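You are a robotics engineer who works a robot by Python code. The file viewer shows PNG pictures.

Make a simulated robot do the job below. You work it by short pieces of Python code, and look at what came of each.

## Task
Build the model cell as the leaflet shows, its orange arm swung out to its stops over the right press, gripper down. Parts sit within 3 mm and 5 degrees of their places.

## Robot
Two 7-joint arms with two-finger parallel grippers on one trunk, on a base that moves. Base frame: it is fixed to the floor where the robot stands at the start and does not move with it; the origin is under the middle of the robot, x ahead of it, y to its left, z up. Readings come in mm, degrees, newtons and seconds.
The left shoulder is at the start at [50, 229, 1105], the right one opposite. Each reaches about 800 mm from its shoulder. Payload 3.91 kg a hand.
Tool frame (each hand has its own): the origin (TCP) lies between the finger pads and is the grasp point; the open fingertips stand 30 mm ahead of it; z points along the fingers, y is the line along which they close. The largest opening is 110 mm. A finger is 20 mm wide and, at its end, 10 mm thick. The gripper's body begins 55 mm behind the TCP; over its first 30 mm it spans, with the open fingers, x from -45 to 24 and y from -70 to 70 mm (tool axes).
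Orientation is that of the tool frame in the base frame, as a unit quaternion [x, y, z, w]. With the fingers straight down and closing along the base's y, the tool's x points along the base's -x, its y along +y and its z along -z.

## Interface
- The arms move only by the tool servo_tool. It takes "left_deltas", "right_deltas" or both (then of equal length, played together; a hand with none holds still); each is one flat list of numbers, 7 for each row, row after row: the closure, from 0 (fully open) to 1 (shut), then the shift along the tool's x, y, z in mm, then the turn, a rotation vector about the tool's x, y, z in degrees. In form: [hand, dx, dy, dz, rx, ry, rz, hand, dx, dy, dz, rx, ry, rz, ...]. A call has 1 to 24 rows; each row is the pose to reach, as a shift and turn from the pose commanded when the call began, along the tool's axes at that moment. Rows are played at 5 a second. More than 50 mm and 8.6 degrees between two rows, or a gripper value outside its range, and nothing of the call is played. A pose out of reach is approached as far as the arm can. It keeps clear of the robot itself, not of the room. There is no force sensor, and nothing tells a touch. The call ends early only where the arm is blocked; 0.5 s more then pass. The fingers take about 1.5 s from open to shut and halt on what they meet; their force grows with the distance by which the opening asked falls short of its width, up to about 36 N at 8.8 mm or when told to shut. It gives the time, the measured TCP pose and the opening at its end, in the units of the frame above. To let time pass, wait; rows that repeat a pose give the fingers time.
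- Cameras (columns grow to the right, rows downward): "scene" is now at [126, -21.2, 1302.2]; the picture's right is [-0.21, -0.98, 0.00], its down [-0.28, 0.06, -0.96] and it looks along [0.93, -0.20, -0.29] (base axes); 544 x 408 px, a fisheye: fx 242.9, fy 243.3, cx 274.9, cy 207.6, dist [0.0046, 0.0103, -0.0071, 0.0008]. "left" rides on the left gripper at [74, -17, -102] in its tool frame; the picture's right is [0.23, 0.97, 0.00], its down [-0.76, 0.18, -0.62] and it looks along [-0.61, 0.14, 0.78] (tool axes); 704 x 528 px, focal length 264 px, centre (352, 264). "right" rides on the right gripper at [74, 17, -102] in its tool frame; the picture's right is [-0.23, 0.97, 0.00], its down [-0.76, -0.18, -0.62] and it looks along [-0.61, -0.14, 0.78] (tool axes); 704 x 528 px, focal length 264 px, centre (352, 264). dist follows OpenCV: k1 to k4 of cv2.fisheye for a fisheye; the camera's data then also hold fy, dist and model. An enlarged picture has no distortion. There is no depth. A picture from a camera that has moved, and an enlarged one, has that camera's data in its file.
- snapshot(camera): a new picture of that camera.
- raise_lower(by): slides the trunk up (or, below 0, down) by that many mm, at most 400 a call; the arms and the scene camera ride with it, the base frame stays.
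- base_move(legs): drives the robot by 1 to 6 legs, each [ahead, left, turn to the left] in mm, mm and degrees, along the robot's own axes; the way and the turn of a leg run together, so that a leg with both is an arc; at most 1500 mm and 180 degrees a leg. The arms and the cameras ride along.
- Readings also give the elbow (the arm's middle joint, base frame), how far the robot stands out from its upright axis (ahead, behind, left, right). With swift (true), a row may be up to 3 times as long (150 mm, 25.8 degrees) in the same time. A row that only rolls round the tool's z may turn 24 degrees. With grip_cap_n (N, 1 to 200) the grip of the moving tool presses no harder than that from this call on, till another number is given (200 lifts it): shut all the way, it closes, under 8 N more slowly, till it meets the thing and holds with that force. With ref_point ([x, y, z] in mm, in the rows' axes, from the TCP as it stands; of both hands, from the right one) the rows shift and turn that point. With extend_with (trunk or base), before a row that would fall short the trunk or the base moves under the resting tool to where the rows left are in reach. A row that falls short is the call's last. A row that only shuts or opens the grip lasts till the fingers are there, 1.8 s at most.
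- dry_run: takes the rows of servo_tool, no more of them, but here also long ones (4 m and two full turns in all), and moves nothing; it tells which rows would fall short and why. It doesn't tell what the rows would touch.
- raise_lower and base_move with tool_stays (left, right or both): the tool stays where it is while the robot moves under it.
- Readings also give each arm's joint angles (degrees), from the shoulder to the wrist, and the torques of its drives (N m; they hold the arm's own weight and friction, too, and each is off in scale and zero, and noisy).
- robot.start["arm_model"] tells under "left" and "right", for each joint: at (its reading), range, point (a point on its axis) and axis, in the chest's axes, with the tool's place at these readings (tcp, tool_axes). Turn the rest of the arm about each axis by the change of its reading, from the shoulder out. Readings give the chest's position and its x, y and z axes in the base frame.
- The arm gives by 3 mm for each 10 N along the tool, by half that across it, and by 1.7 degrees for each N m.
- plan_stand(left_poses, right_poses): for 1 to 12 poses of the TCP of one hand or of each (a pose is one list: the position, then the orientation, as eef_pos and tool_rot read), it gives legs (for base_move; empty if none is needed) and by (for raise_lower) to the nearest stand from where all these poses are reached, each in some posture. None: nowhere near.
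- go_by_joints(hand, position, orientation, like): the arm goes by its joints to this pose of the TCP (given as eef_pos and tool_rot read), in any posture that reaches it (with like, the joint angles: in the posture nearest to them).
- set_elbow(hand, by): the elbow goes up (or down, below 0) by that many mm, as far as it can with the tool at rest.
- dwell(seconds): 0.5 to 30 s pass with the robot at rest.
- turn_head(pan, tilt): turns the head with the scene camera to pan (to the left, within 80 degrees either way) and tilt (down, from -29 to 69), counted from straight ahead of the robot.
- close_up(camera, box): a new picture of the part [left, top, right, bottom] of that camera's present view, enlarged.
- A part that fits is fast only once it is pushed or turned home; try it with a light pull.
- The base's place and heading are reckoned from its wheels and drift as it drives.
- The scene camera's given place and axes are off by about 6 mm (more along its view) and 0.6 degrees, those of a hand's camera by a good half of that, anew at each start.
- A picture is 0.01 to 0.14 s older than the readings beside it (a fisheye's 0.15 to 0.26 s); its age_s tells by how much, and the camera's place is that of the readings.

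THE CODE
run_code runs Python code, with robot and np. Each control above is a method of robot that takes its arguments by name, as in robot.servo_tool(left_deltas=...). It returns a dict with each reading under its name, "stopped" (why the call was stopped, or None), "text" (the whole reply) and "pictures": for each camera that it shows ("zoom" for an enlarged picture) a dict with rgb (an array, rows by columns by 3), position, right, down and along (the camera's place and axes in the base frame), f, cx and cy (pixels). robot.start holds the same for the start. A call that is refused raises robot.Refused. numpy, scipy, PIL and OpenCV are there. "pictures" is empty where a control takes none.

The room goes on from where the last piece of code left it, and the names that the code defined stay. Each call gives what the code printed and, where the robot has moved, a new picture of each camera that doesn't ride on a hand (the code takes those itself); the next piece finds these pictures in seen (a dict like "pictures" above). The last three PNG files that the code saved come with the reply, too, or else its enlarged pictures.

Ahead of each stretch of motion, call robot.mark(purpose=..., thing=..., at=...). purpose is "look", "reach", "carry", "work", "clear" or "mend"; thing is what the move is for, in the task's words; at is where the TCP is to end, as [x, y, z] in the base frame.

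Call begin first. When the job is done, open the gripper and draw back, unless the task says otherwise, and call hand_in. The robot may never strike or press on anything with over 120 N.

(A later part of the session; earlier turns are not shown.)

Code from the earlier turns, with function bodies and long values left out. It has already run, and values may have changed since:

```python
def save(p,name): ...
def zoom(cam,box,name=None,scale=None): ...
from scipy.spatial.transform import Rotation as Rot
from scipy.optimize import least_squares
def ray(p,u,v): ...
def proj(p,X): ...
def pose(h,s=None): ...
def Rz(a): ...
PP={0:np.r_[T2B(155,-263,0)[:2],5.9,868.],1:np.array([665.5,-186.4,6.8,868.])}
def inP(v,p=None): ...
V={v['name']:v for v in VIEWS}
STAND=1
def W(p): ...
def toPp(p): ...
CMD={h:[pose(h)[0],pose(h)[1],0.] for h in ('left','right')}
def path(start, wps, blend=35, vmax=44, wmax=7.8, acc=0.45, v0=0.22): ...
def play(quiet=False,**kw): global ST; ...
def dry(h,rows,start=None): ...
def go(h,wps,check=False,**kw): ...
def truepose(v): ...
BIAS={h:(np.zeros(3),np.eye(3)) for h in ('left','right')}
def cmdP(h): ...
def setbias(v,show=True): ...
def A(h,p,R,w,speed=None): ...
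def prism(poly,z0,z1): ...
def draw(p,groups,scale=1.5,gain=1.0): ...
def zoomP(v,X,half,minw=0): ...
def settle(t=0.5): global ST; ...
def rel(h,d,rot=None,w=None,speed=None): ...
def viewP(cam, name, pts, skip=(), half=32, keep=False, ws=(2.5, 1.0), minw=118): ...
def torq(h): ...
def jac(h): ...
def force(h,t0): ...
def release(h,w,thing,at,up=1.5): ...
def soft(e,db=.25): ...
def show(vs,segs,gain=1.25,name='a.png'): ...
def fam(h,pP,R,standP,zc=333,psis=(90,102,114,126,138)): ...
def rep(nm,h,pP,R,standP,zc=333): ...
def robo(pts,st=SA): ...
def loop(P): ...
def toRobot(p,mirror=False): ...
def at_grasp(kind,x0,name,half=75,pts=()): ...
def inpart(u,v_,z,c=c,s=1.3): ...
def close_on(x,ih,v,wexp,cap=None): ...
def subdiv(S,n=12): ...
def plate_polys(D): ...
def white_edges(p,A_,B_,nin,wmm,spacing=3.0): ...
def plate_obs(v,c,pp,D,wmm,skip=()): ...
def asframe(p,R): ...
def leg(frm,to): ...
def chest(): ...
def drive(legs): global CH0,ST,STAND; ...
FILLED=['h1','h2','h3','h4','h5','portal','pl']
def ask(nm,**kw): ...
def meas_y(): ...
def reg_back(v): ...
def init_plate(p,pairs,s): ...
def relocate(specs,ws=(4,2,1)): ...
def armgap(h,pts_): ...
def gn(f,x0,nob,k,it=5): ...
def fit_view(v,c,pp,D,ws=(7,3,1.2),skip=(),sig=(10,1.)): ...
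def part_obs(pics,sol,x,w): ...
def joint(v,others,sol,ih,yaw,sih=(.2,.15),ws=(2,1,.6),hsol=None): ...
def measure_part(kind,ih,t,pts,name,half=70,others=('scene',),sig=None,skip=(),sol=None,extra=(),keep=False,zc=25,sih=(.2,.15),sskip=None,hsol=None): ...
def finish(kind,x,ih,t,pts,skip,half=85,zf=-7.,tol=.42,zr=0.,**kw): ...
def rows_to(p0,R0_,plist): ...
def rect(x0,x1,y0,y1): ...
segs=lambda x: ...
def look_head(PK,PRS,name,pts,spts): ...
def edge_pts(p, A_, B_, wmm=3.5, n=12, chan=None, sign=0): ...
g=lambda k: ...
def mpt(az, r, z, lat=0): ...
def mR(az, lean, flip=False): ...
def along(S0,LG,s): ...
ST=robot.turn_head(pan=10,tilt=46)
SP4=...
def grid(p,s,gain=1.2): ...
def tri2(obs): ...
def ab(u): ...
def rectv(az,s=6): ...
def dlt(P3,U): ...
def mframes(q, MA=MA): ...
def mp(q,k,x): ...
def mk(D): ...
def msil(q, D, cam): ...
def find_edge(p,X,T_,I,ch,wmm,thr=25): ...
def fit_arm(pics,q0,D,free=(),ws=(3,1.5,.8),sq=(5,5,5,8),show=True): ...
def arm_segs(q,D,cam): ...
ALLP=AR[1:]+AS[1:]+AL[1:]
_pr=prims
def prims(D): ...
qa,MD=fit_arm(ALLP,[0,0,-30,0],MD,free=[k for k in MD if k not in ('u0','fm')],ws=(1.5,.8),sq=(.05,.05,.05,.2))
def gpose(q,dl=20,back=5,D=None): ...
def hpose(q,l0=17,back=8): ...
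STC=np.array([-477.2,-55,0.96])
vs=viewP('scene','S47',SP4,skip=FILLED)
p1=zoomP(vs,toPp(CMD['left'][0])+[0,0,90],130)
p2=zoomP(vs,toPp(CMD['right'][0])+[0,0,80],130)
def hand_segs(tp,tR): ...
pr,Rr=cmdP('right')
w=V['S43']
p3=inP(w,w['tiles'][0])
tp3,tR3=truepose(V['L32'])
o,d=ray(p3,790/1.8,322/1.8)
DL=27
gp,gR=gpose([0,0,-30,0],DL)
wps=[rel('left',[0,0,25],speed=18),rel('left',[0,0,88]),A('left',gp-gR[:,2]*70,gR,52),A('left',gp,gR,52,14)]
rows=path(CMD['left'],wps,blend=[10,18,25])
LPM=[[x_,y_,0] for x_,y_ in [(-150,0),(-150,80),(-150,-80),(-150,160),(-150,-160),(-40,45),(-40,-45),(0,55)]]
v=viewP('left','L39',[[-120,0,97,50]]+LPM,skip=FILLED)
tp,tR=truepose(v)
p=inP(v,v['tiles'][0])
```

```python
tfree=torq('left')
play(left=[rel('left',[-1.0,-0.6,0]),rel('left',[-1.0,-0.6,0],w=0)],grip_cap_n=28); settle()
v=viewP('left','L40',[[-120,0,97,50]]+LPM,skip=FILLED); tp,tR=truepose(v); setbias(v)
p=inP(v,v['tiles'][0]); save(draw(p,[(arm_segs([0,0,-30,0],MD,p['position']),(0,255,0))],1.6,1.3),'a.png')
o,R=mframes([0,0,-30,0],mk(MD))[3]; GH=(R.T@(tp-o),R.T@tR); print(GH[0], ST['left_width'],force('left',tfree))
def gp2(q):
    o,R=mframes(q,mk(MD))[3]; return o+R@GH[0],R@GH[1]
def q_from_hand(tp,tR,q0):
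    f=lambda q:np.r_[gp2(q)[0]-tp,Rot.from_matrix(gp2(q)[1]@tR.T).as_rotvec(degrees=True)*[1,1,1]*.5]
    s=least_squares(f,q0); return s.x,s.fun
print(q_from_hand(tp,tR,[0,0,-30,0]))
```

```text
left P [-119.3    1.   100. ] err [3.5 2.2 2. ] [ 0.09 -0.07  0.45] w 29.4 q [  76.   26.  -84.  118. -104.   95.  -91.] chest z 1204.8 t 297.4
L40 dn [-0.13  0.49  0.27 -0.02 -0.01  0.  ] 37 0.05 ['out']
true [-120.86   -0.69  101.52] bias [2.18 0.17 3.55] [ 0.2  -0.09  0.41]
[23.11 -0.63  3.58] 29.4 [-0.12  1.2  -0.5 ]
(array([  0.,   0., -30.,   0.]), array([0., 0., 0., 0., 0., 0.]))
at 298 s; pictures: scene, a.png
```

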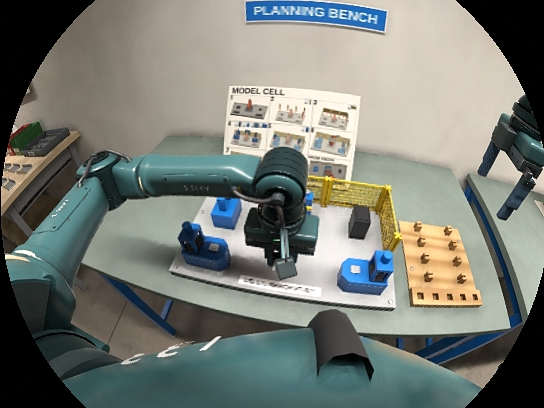

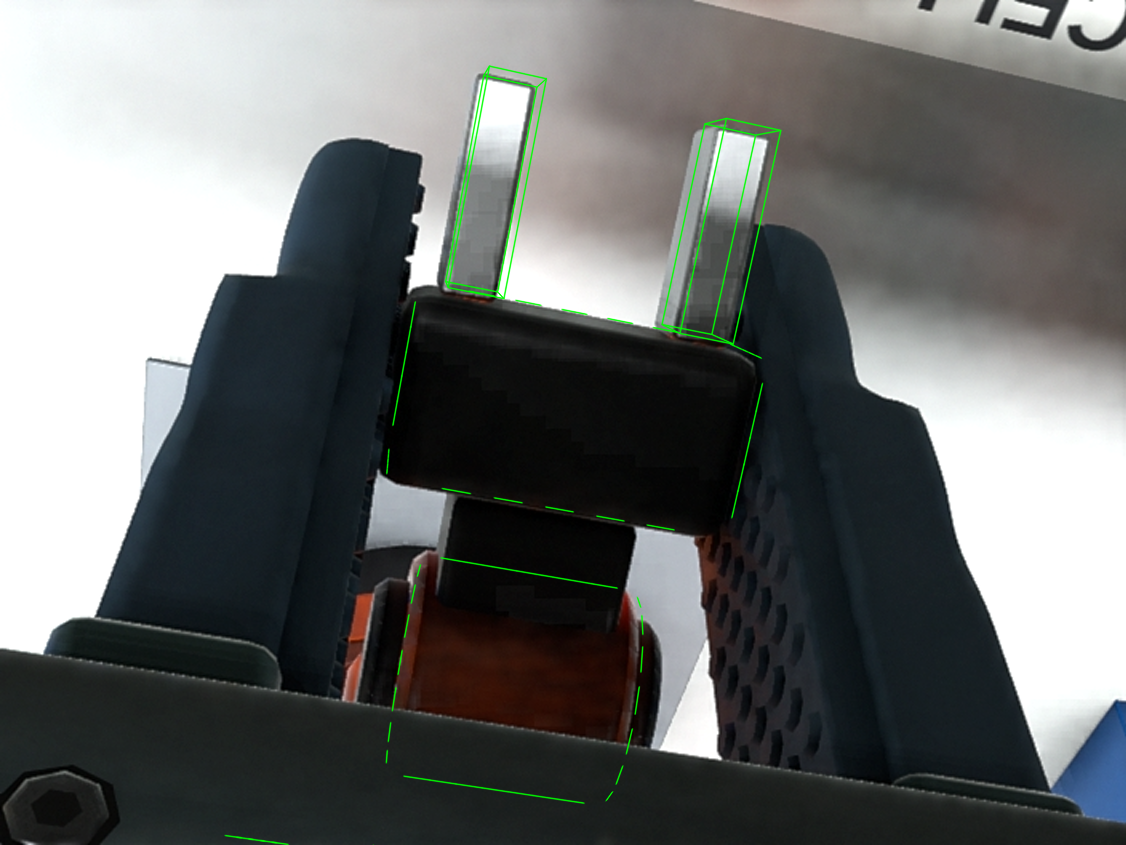

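```python
GH=(GH[0]*[1,0,1],GH[1]); BIAS['left']=(np.array([2.0,0.8,3.5]),BIAS['left'][1]); REF=zoom('left',[264,140,440,272])
def arc(qa,qb,f,n=24,speed=15,w=0):
    return [A('left',*f(np.array(qa,float)+(np.array(qb,float)-qa)*t),w,speed) for t in np.linspace(0,1,n+1)[1:]]
q0=np.array([0,0,-30,0.]); q1=np.array([51.5,1.2,31.5,0.])
robot.mark(purpose='work',thing='swing the orange arm toward the right press and raise its forearm',at=W(gp2([55,0,35,0])[0]).tolist())
rows=path(CMD['left'],arc(q0,q1,gp2),blend=0,acc=.03,v0=.06); print(len(rows)); t0=torq('left')
play(left=rows[:3]); p_,R_=pose('left'); e=p_-CMD['left'][0]; print('F',force('left',t0),toPp(p_))
z=zoom('left',[264,140,440,272]); save(np.hstack([REF['rgb'],z['rgb']]),'a.png')
```

```text
38
left P [-121.5   -3.3  104. ] err [3.2 1.7 2.2] [ 0.09 -0.18  0.5 ] w 29.4 q [  76.   26.  -84.  117. -102.   96.  -90.] chest z 1204.8 t 298.8
F [-0.68 -0.7   1.12] [-121.49   -3.31  103.96]
at 299 s; pictures: scene, a.png
```

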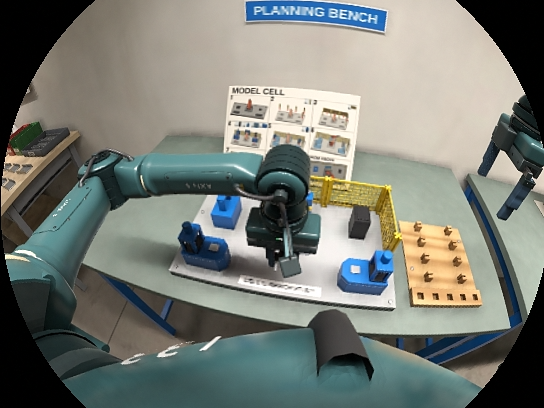

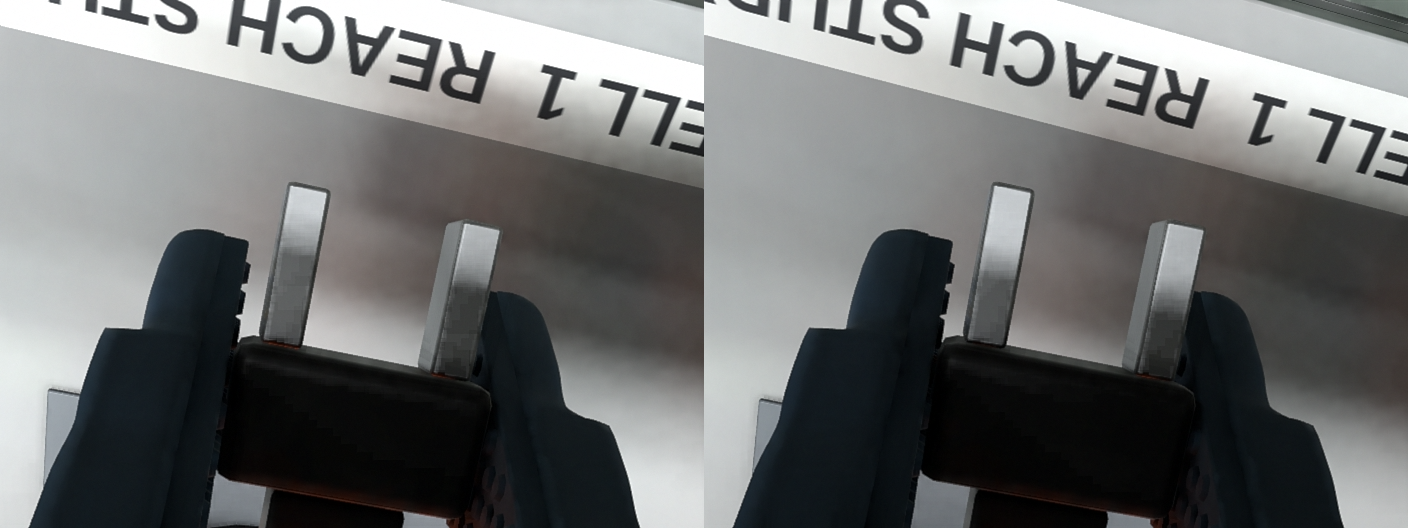

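```python
def cmd_true(): pc,Rc=cmdP('left'); return pc+BIAS['left'][0],BIAS['left'][1]@Rc
qc,_=q_from_hand(*cmd_true(),q0); print(qc)
go('left',arc(qc,q1,gp2,speed=28),blend=0,acc=.06,v0=.1,check=True); settle()
def look_arm(q,name,hand=True,scale=1.5):
    vs=viewP('scene',name,SP4,skip=FILLED); F=mframes(q,mk(MD))
    ps=[zoomP(vs,F[2][0]+F[2][1][:,0]*25,62),zoomP(vs,F[3][0]-F[2][1][:,0]*5,62),zoomP(vs,(F[1][0]+F[2][0])/2,70)]; big=zoomP(vs,(F[1][0]+F[3][0])/2+[0,0,15],150)
    q2,_=fit_arm(ps,q,MD,ws=(4,2,1))
    save(draw(big,[(arm_segs(q2,MD,big['position']),(0,255,0))],2.2,1.3),'a.png'); return q2,vs,ps
p_,R_=pose('left'); qh=q_from_hand(toPp(p_)-[1.2,1.5,-1.2],Rz(PP[STAND][2]).T@R_,q1); print('by hand',qh)
qv,vs,ps=look_arm(qh[0],'S48')
z=zoom('left',[264,140,440,272]); save(np.hstack([REF['rgb'],z['rgb']]),'b.png'); save(robot.snapshot(camera='left')['pictures']['left']['rgb'],'c.png')
```

```text
[  1.57   0.04 -28.13  -0.  ]
left P [ -65.9 -101.9  236.4] err [5.1 3.1 3.9] [ 0.03 -0.06  0.89] w 29.4 q [ 70.  16. -59.  82. -60.  87. -63.] chest z 1204.8 t 304.1
by hand (array([52.22,  0.92, 32.15,  0.79]), array([-0.  ,  0.  ,  0.  ,  0.04,  0.06,  0.01]))
S48 dn [ 0.28  0.03  0.05 -0.01  0.02  0.06] 130 0.06 ['mat', 'out']
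arm [51.56 -0.44 29.19 -1.79] sd [0.36 0.06 0.26 1.53] n [37, 15, 38] med 0.66 {}
at 305 s; pictures: scene, a.png, b.png, c.png
```

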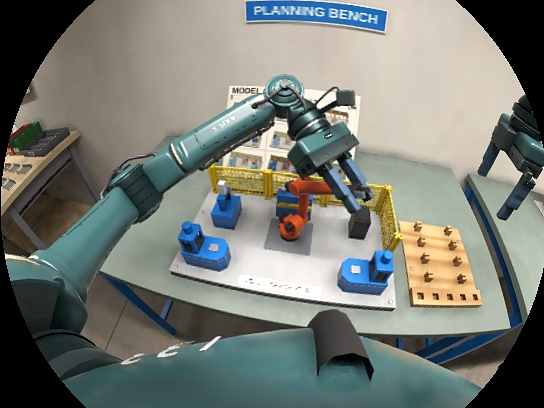

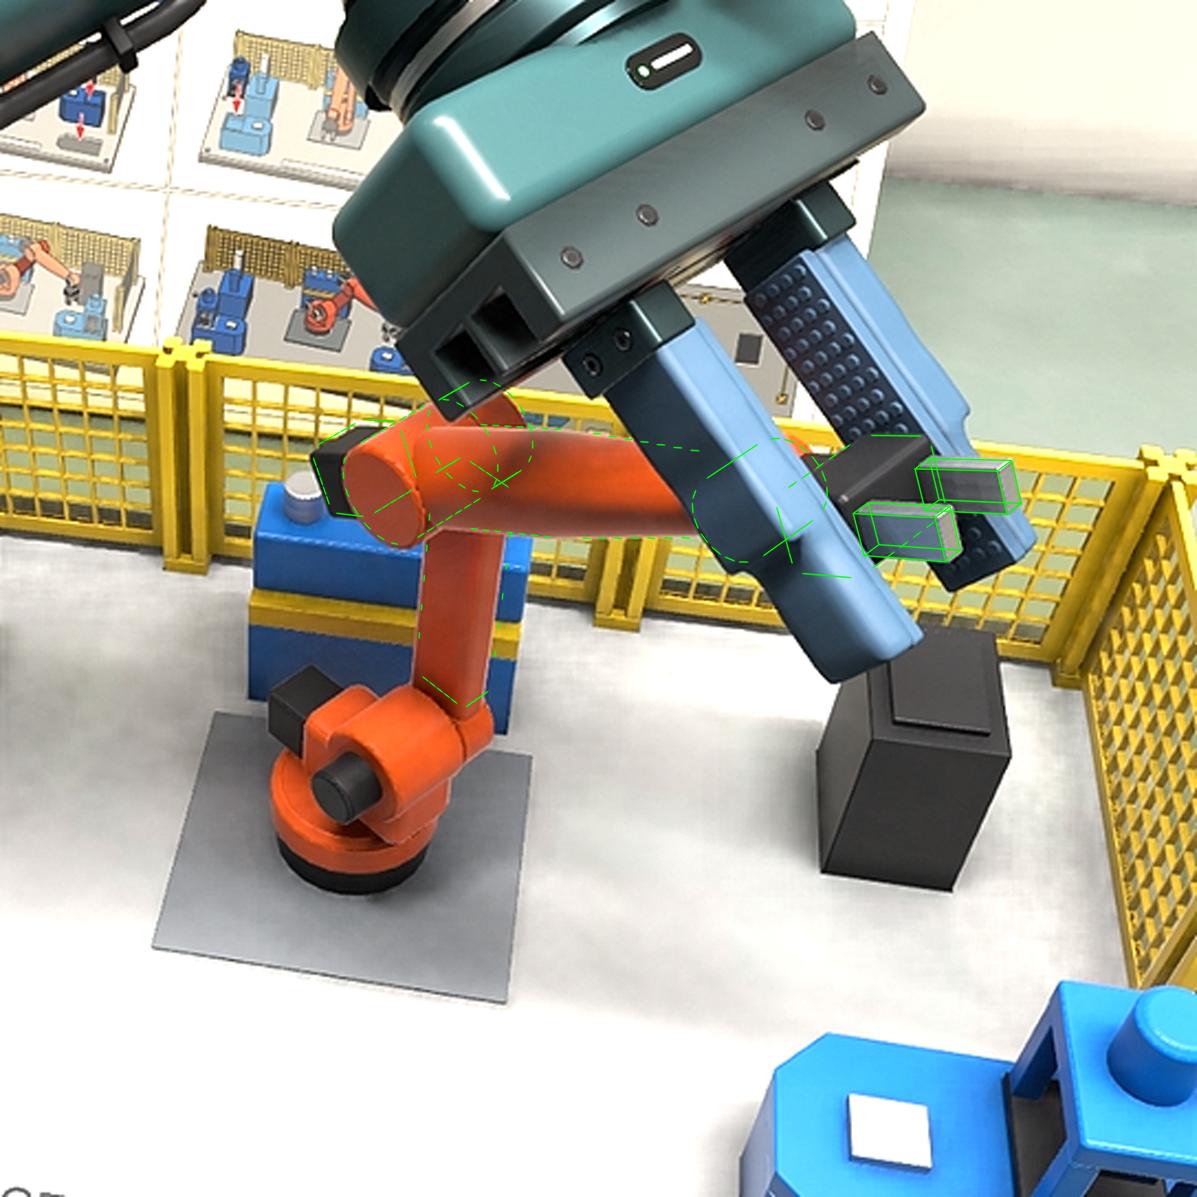

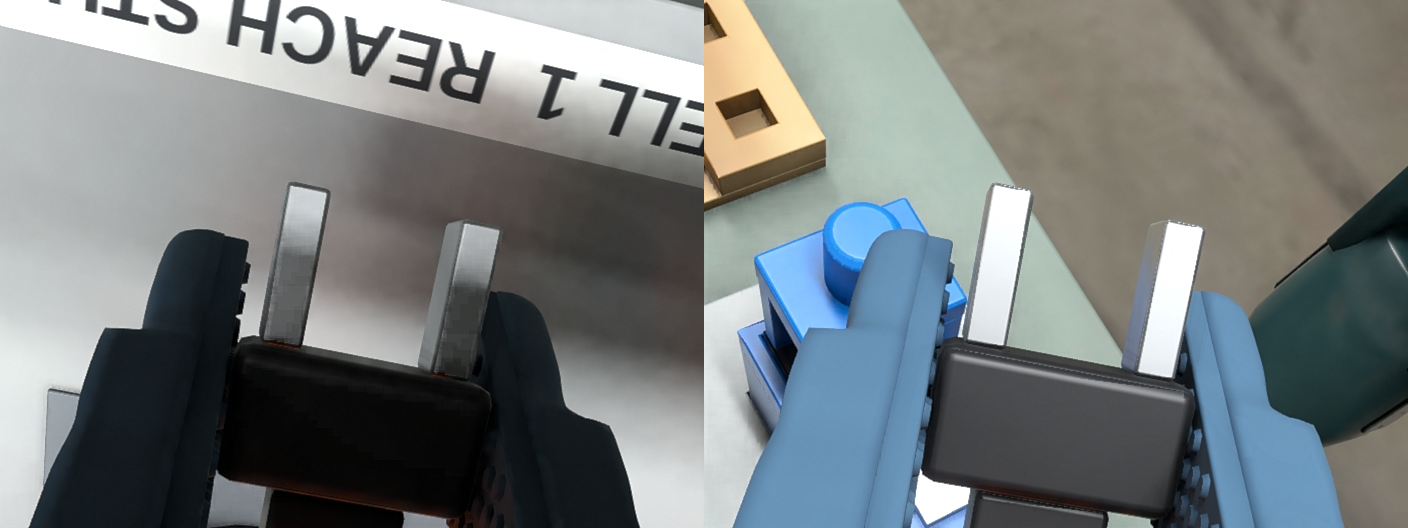

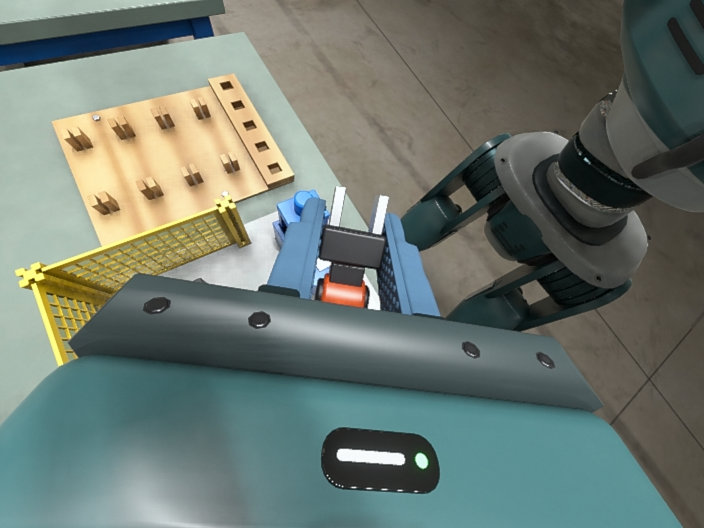

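```python
MD['s0']=MD['r0']-MD['ax']
def mk(D): return dict(ax=np.array([D['ax'],D['ay'],0]),r0=D['s0']+D['ax'],z0=D['z0'],L1=D['L1'],L2=D['L2'])
MD['ax']=11.3
qv,D2=fit_arm(ps,[52,0.5,31,0],MD,free=['ax'],ws=(2.5,1.5,.8))
qv,D3=fit_arm(ps,qv,D2,free=['ax','ay','z0'],ws=(1.5,.8))
save(np.hstack([draw(p,[(arm_segs(qv,D3,p['position']),(0,255,0))],1.15,1.3) for p in ps]),'a.png')
vr=viewP('right','R30',[[x_,y_,0] for x_,y_ in [(-150,-240),(-100,-260),(-150,-100)]],skip=FILLED); save(vr['full']['rgb'],'b.png')
```

```text
arm [52.64  0.27 30.17 -6.95] sd [0.2  0.06 0.16 1.13] n [49, 22, 47] med 0.26 {'ax': np.float64(11.1)}
arm [52.46  0.74 30.7  -8.57] sd [0.27 0.21 0.31 0.95] n [46, 21, 47] med 0.2 {'ax': np.float64(11.3), 'ay': np.float64(0.7), 'z0': np.float64(55.4)}
R30 dn [ 0.05 -0.75 -0.54  0.1  -0.04  0.02] 72 0.05 ['mat', 'out']
at 305 s; pictures: a.png, b.png
```

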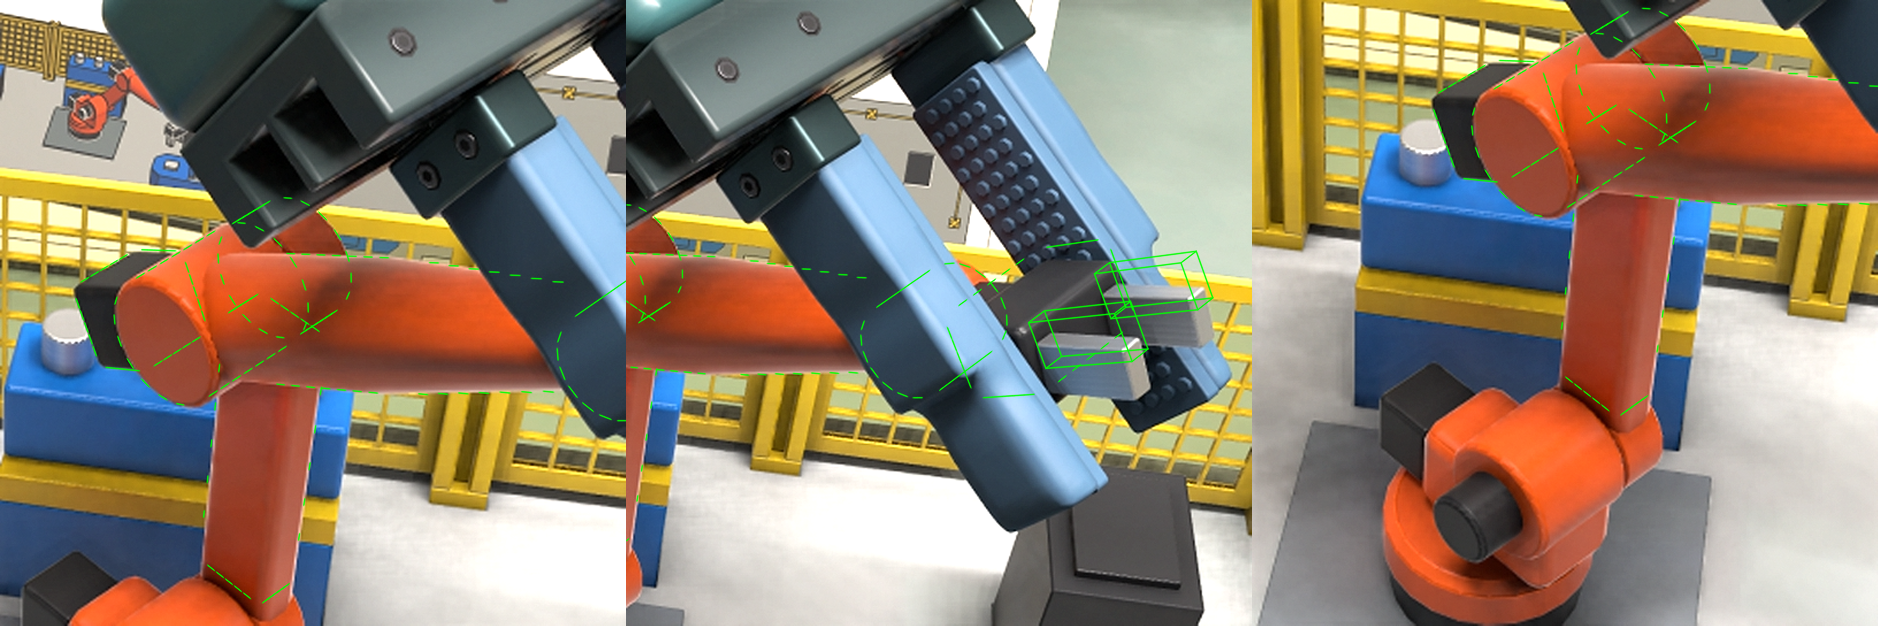

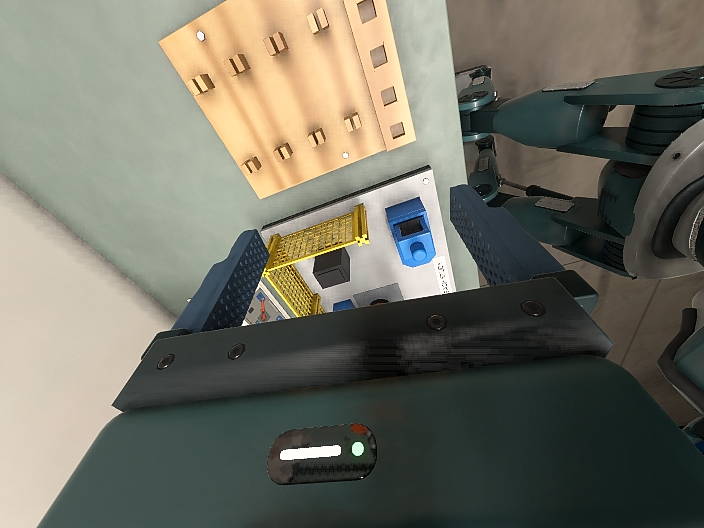

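```python
MD['ax']=11.2
def hand_q(q0):
    p_,R_=pose('left'); return q_from_hand(toPp(p_)+HOFF,Rz(PP[STAND][2]).T@R_,q0)[0]
HOFF=np.array([-1.2,-1.5,1.2]); qh=hand_q(q1); pitch=qh[2]-qh[1]-qh[3]; print(qh,pitch)
qv,_=fit_arm(ps,[52.3,0.3,30.5,30.2-pitch],MD,ws=(2,1,.8),sq=(5,5,5,.05))
CL=[((52,12.3,4.5),(1125-626,352)),((52,-7.6,4.5),(1192-626,300)),((52,12.3,-4.5),(1134-626,400)),((52,-7.6,-4.5),(1201-626,348))]
def mp2(q,k,x): F=mframes(q,mk(MD))[k]; return F[0]+F[1]@np.array(x,float)
so=least_squares(lambda q:np.r_[np.concatenate([proj(ps[1],mp2(q,3,x))[0]-np.array(u)/1.15 for x,u in CL])/1.5,(q[1]-qv[1])/.15,(q[2]-q[1]-q[3]-pitch)/.5,(q[0]-qv[0])/.5,(q[2]-qv[2])/.5],qv); print(so.x,so.fun.round(1))
qn=so.x; print('tcp by vision',gp2(qn)[0],'reading',toPp(pose('left')[0]),'cmd',cmdP('left')[0])
```

```text
[52.85  1.31 32.54  0.8 ] 30.4381883203538
arm [52.46  0.22 30.26 -0.24] sd [0.2  0.05 0.13 0.05] n [46, 18, 46] med 0.22 {}
[52.22  0.2  30.38 -0.22] [-0.2  0.1 -0.6  0.5  0.9 -0.3 -0.  -0.3 -0.1 -0.1 -0.5  0.2]
tcp by vision [ -67.59 -101.69  235.82] reading [ -65.85 -101.95  236.36] cmd [ -71.28 -104.4   232.46]
at 305 s; pictures: none, as the robot has not moved
```

```python
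def rebias(q,f):
    p_,R_=f(q); pc,Rc=cmdP('left'); BIAS['left']=(p_-pc,R_@Rc.T); print('bias',BIAS['left'][0],Rot.from_matrix(BIAS['left'][1]).as_rotvec(degrees=True))
def forceP(t0):
    J=jac('left'); dt=torq('left')-t0; F=np.linalg.lstsq(J[:3].T,dt,rcond=None)[0]; return F
rebias(qn,gp2); t6=torq('left'); e6=pose('left')[0]-CMD['left'][0]
q2=np.array([55.3,1.0,35.3,0.])
go('left',arc(qn,q2,gp2,n=6,speed=6),blend=0,acc=.02,v0=.06); settle()
Ff=forceP(t6); B=mframes(q2,mk(MD))[0][1]; print('force (out,left,up)',B.T@Rz(0.96)@Ff,'yield',B.T@Rz(-PP[STAND][2])@(pose('left')[0]-CMD['left'][0]-e6))
def look2(q,name,show=True):
    vs=viewP('scene',name,SP4,skip=FILLED); F=mframes(q,mk(MD))
    ps=[zoomP(vs,F[2][0]+F[2][1][:,0]*25,62),zoomP(vs,F[3][0]-F[2][1][:,0]*5,62),zoomP(vs,(F[1][0]+F[2][0])/2,70)]
    qh=hand_q(q); pitch=qh[2]-qh[1]-qh[3]; q_=np.array(q,float)
    for ws in ((3,1.5),(1,.8)):
        q_[3]=q_[2]-q_[1]-pitch; q_,_=fit_arm(ps,q_,MD,ws=ws,sq=(5,5,5,.05),show=len(ws)>1 and ws[0]==1)
    q_[3]=q_[2]-q_[1]-pitch; print('q',q_,'hand pitch',round(pitch,2),'by hand',qh)
    save(np.hstack([draw(p,[(arm_segs(q_,MD,p['position']),(0,255,0))],1.15,1.3) for p in ps]),'a.png'); return q_,ps
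qv,ps=look2(q2,'S49')
```

```text
bias [3.69 2.71 3.35] [ 0.12 -0.03  1.13]
left P [ -59.5 -102.2  242.6] err [3.6 3.7 2.2] [ 0.4  -0.22  0.52] w 29.4 q [ 69.  16. -58.  82. -59.  85. -63.] chest z 1204.4 t 306.1
force (out,left,up) [ 0.87 -1.61  1.19] yield [ 0.19  1.58 -1.52]
S49 dn [ 0.27  0.02  0.05 -0.02  0.03  0.06] 130 0.06 ['mat', 'out']
arm [54.95  0.36 33.98 -0.4 ] sd [0.22 0.05 0.12 0.05] n [52, 20, 50] med 0.2 {}
q [54.95  0.36 33.98 -0.48] hand pitch 34.1 by hand [55.21  1.77 36.28  0.41]
at 307 s; pictures: scene, a.png
```

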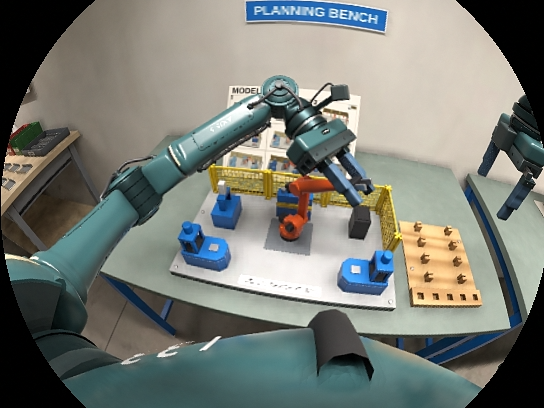

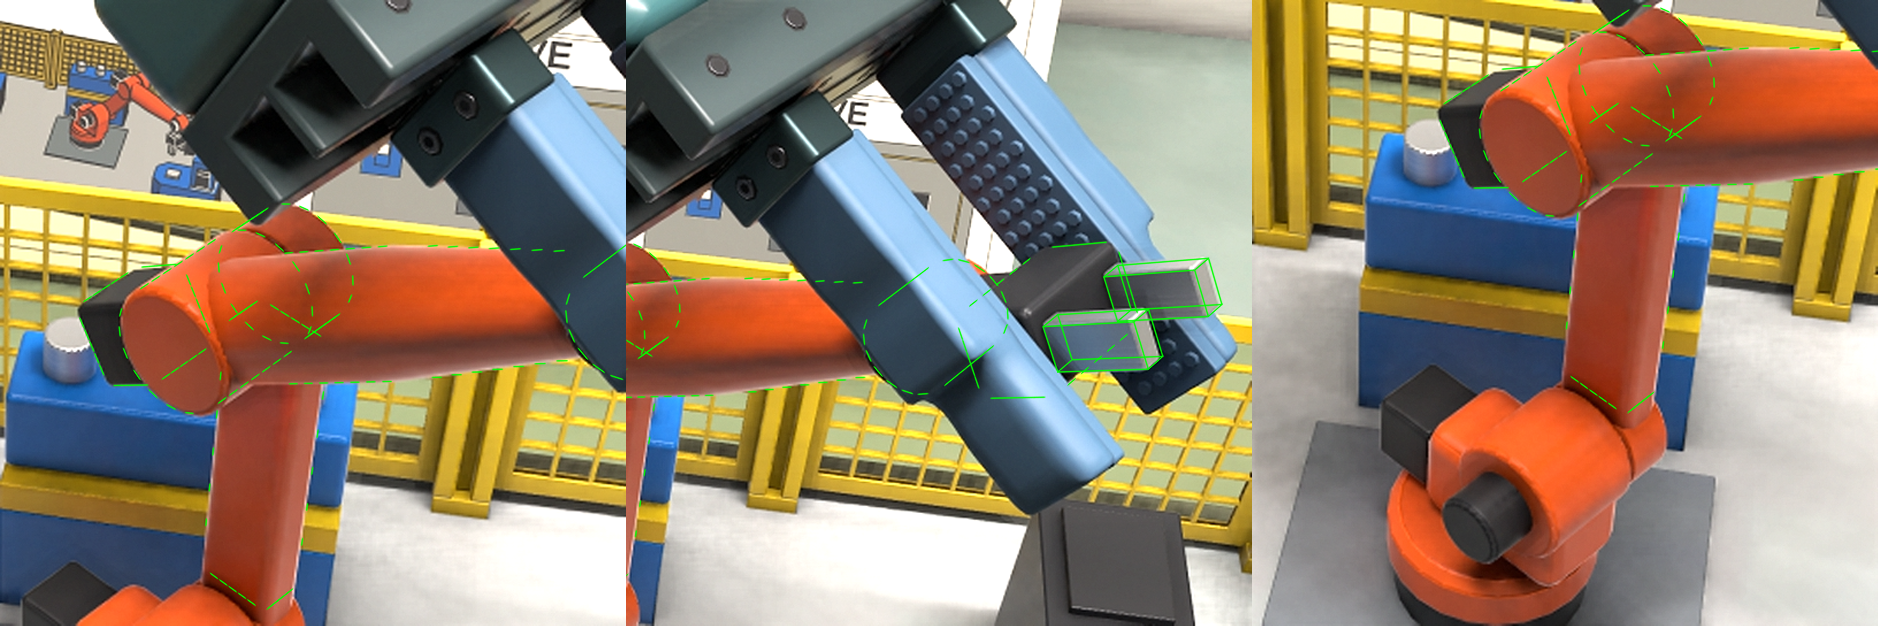

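```python
q3=np.array([56.4,1.7,37.6,0.])
go('left',arc(q2,q3,gp2,n=3,speed=3),blend=0,acc=.02,v0=.04); settle()
def feel(q,t_,e_):
    B=mframes(q,mk(MD))[0][1]; print('force (out,left,up)',B.T@Rz(0.96)@forceP(t_),'yield',B.T@Rz(-PP[STAND][2])@(pose('left')[0]-CMD['left'][0]-e_))
feel(q3,t6,e6); qv,ps=look2([55.5,1,35.5,0],'S50')
```

```text
left P [ -59.3 -100.6  243.5] err [1.1 5.6 0.1] [ 0.59 -0.19 -0.28] w 29.4 q [ 68.  16. -57.  81. -58.  85. -63.] chest z 1204.4 t 308.0
force (out,left,up) [ 0.05 -9.59  4.28] yield [-0.54  4.65 -3.69]
S50 dn [ 0.3   0.15  0.13 -0.01  0.01  0.04] 132 0.08 ['mat', 'out']
arm [54.91  0.55 34.94 -0.95] sd [0.19 0.04 0.11 0.05] n [51, 18, 51] med 0.14 {}
q [54.91  0.55 34.94 -1.01] hand pitch 35.41 by hand [54.92  1.3  36.05 -0.66]
at 309 s; pictures: scene, a.png
```

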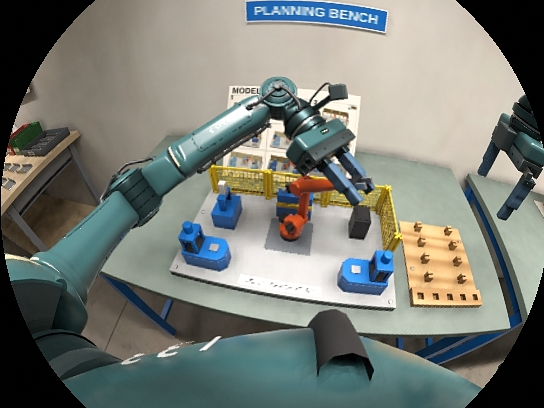

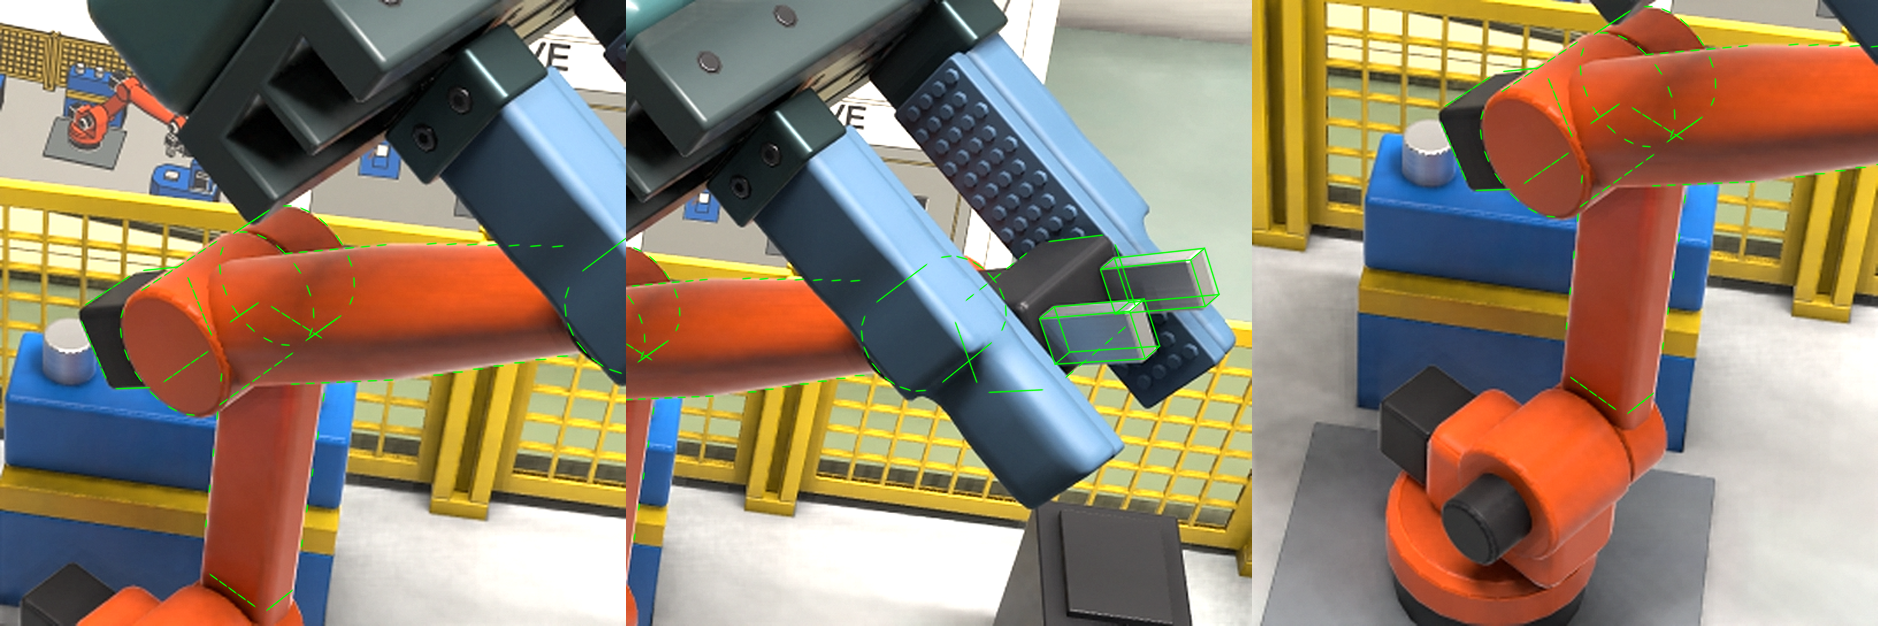

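```python
q4=np.array([55.3,1.5,36.0,0.]); q5=np.array([55.2,2.0,35.6,84.])
robot.mark(purpose='work',thing="tip the orange arm's gripper down",at=W(gp2([55,2,35,90])[0]).tolist())
wps=arc([55.3,1.5,36.0,3.],q5,gp2,n=21,speed=30)
go('left',wps,blend=0,acc=.06,v0=.12,check=True); settle()
qv,ps=look2(q5,'S51'); z=zoom('left',[264,140,440,272]); save(np.hstack([REF['rgb'],z['rgb']]),'b.png'); save(robot.snapshot(camera='left')['pictures']['left']['rgb'],'c.png')
```

```text
left P [ -60.9 -106.6  208.4] err [4.5 1.8 0.6] [-0.3   0.4   0.86] w 29.4 q [108.  -6. -99.  86. -85. 100. -38.] chest z 1204.6 t 313.8
S51 dn [ 0.21  0.11  0.05 -0.01  0.03  0.06] 131 0.06 ['mat', 'out']
arm [54.79  2.51 35.08 82.78] sd [0.21 0.04 0.1  0.05] n [58, 26, 55] med 0.14 {}
q [54.79  2.51 35.08 82.56] hand pitch -49.99 by hand [55.79  2.71 35.34 82.62]
at 314 s; pictures: scene, a.png, b.png, c.png
```

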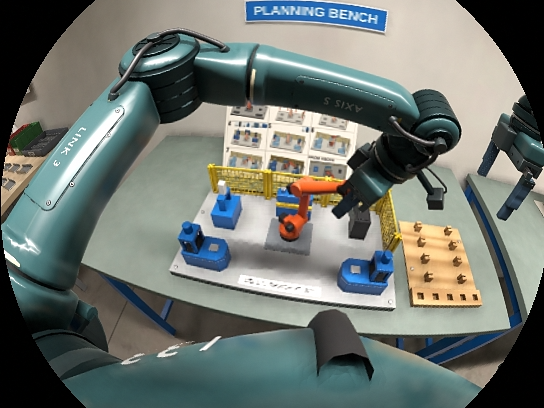

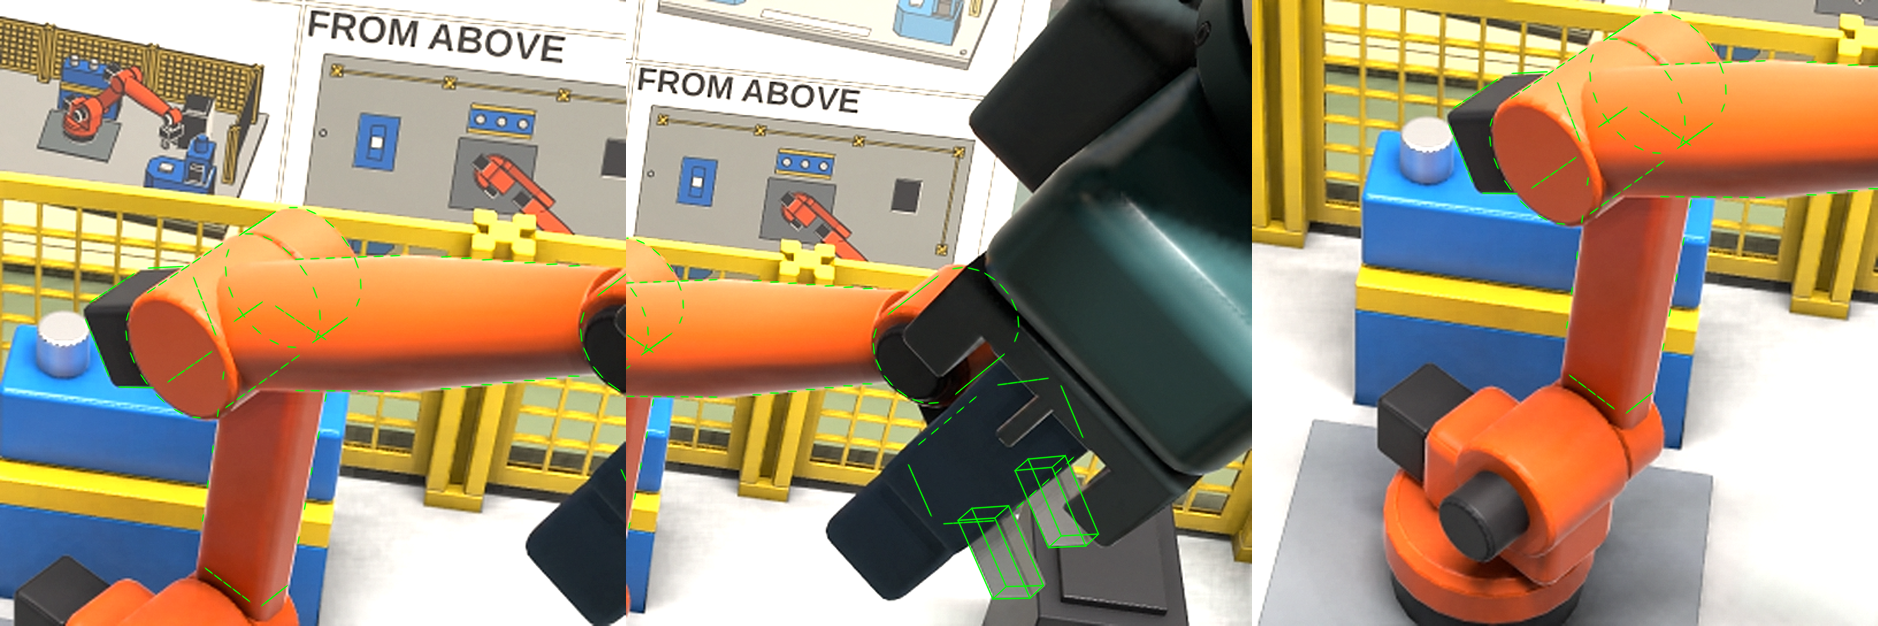

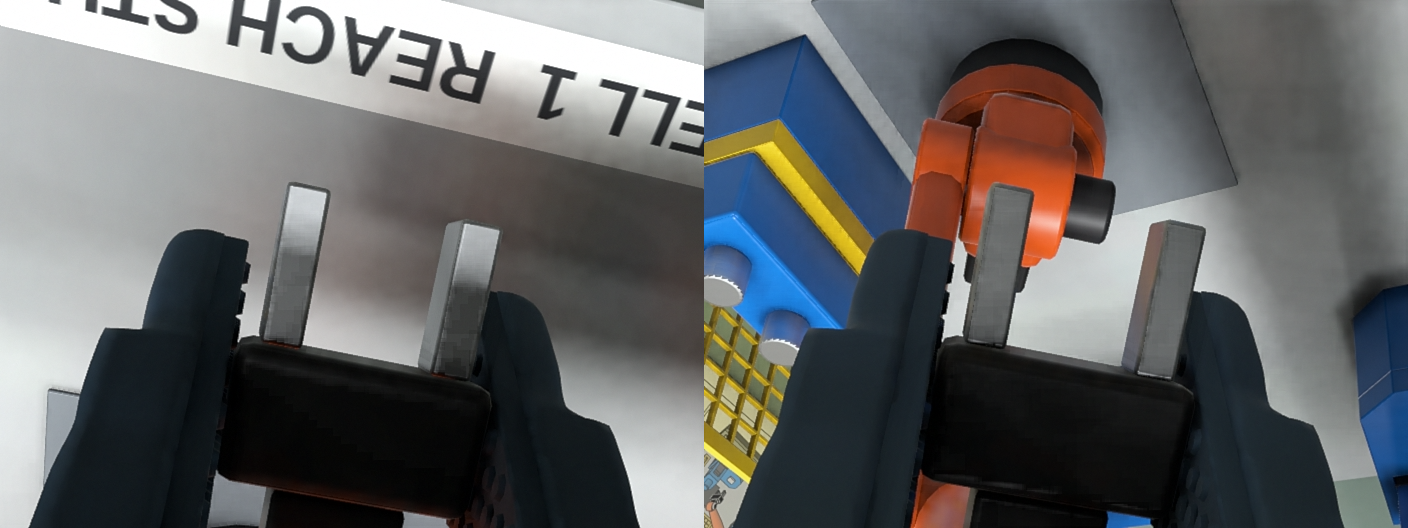

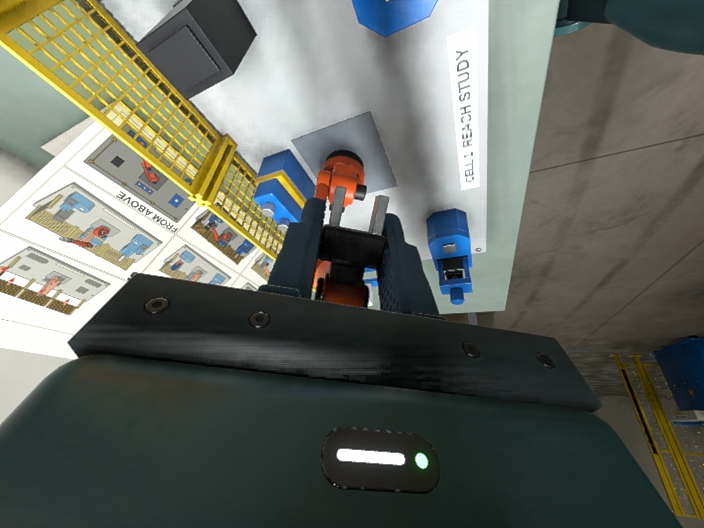

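```python
t7=torq('left'); e7=pose('left')[0]-CMD['left'][0]
q6=q5+[0,0,0,8.6]
go('left',arc(q5,q6,gp2,n=4,speed=14),blend=0,acc=.04,v0=.08); settle()
feel(q6,t7,e7); print('dtorque',torq('left')-t7)
qv,ps=look2([54.8,2.5,35,90],'S52'); z=zoom('left',[264,140,440,272]); save(np.hstack([REF['rgb'],z['rgb']]),'b.png')
```

```text
left P [ -61.4 -102.5  205.9] err [2.3 3.6 0.6] [-0.47  0.38  0.84] w 29.4 q [ 111.  -10. -105.   85.  -85.  100.  -36.] chest z 1206.6 t 316.2
force (out,left,up) [-3.84 -1.71 -3.92] yield [-0.46  2.71 -0.06]
dtorque [-1.21  1.22 -1.54 -0.75 -0.26  0.26  0.22]
S52 dn [ 0.46 -0.13  0.05 -0.03  0.01  0.06] 131 0.1 ['mat', 'out']
arm [54.78  2.46 35.15 91.12] sd [0.22 0.04 0.12 0.05] n [58, 28, 54] med 0.19 {}
q [54.78  2.46 35.15 90.97] hand pitch -58.29 by hand [54.64  2.37 34.9  90.83]
at 317 s; pictures: scene, a.png, b.png
```

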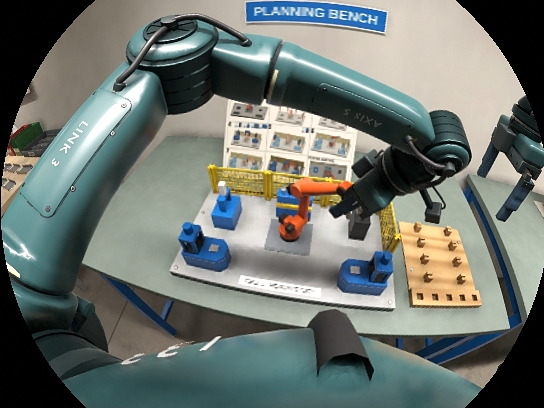

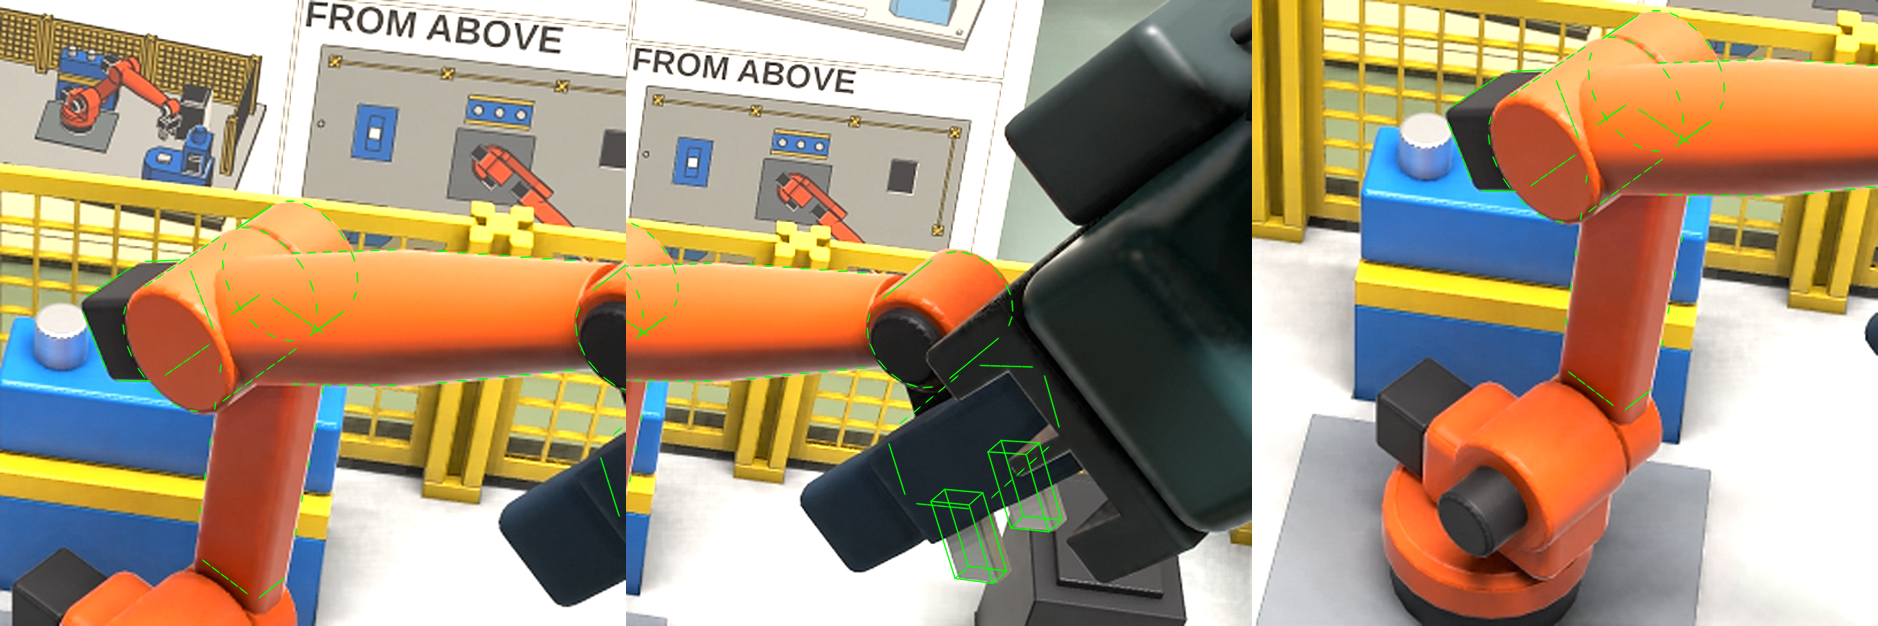

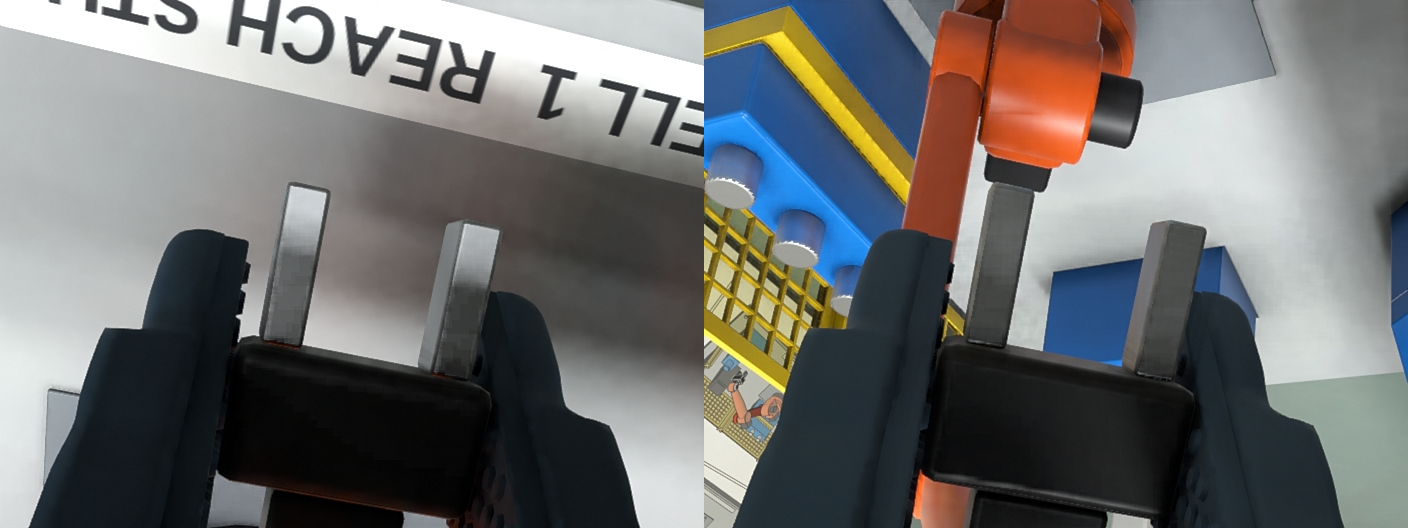

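```python
vs=V['S52']; pz=zoomP(vs,mp2(qv,3,(35,0,0)),30,minw=60)
def fing(q):
    F=mframes(q,mk(MD))[3]; S=[]
    for s in (1,-1): S+=list(F[0]+prism(rect(33.4,51.7,*sorted((7.6*s,12.3*s))),-4.4,4.4)@F[1].T)
    return S
a=draw(pz,[],1.7,1.8); b=draw(pz,[(fing(np.r_[qv[:3],90.]),(0,255,0)),(fing(np.r_[qv[:3],87.]),(255,0,0))],1.7,1.8)
save(np.hstack([a,b]),'a.png')
```

```text
at 317 s; pictures: a.png
```

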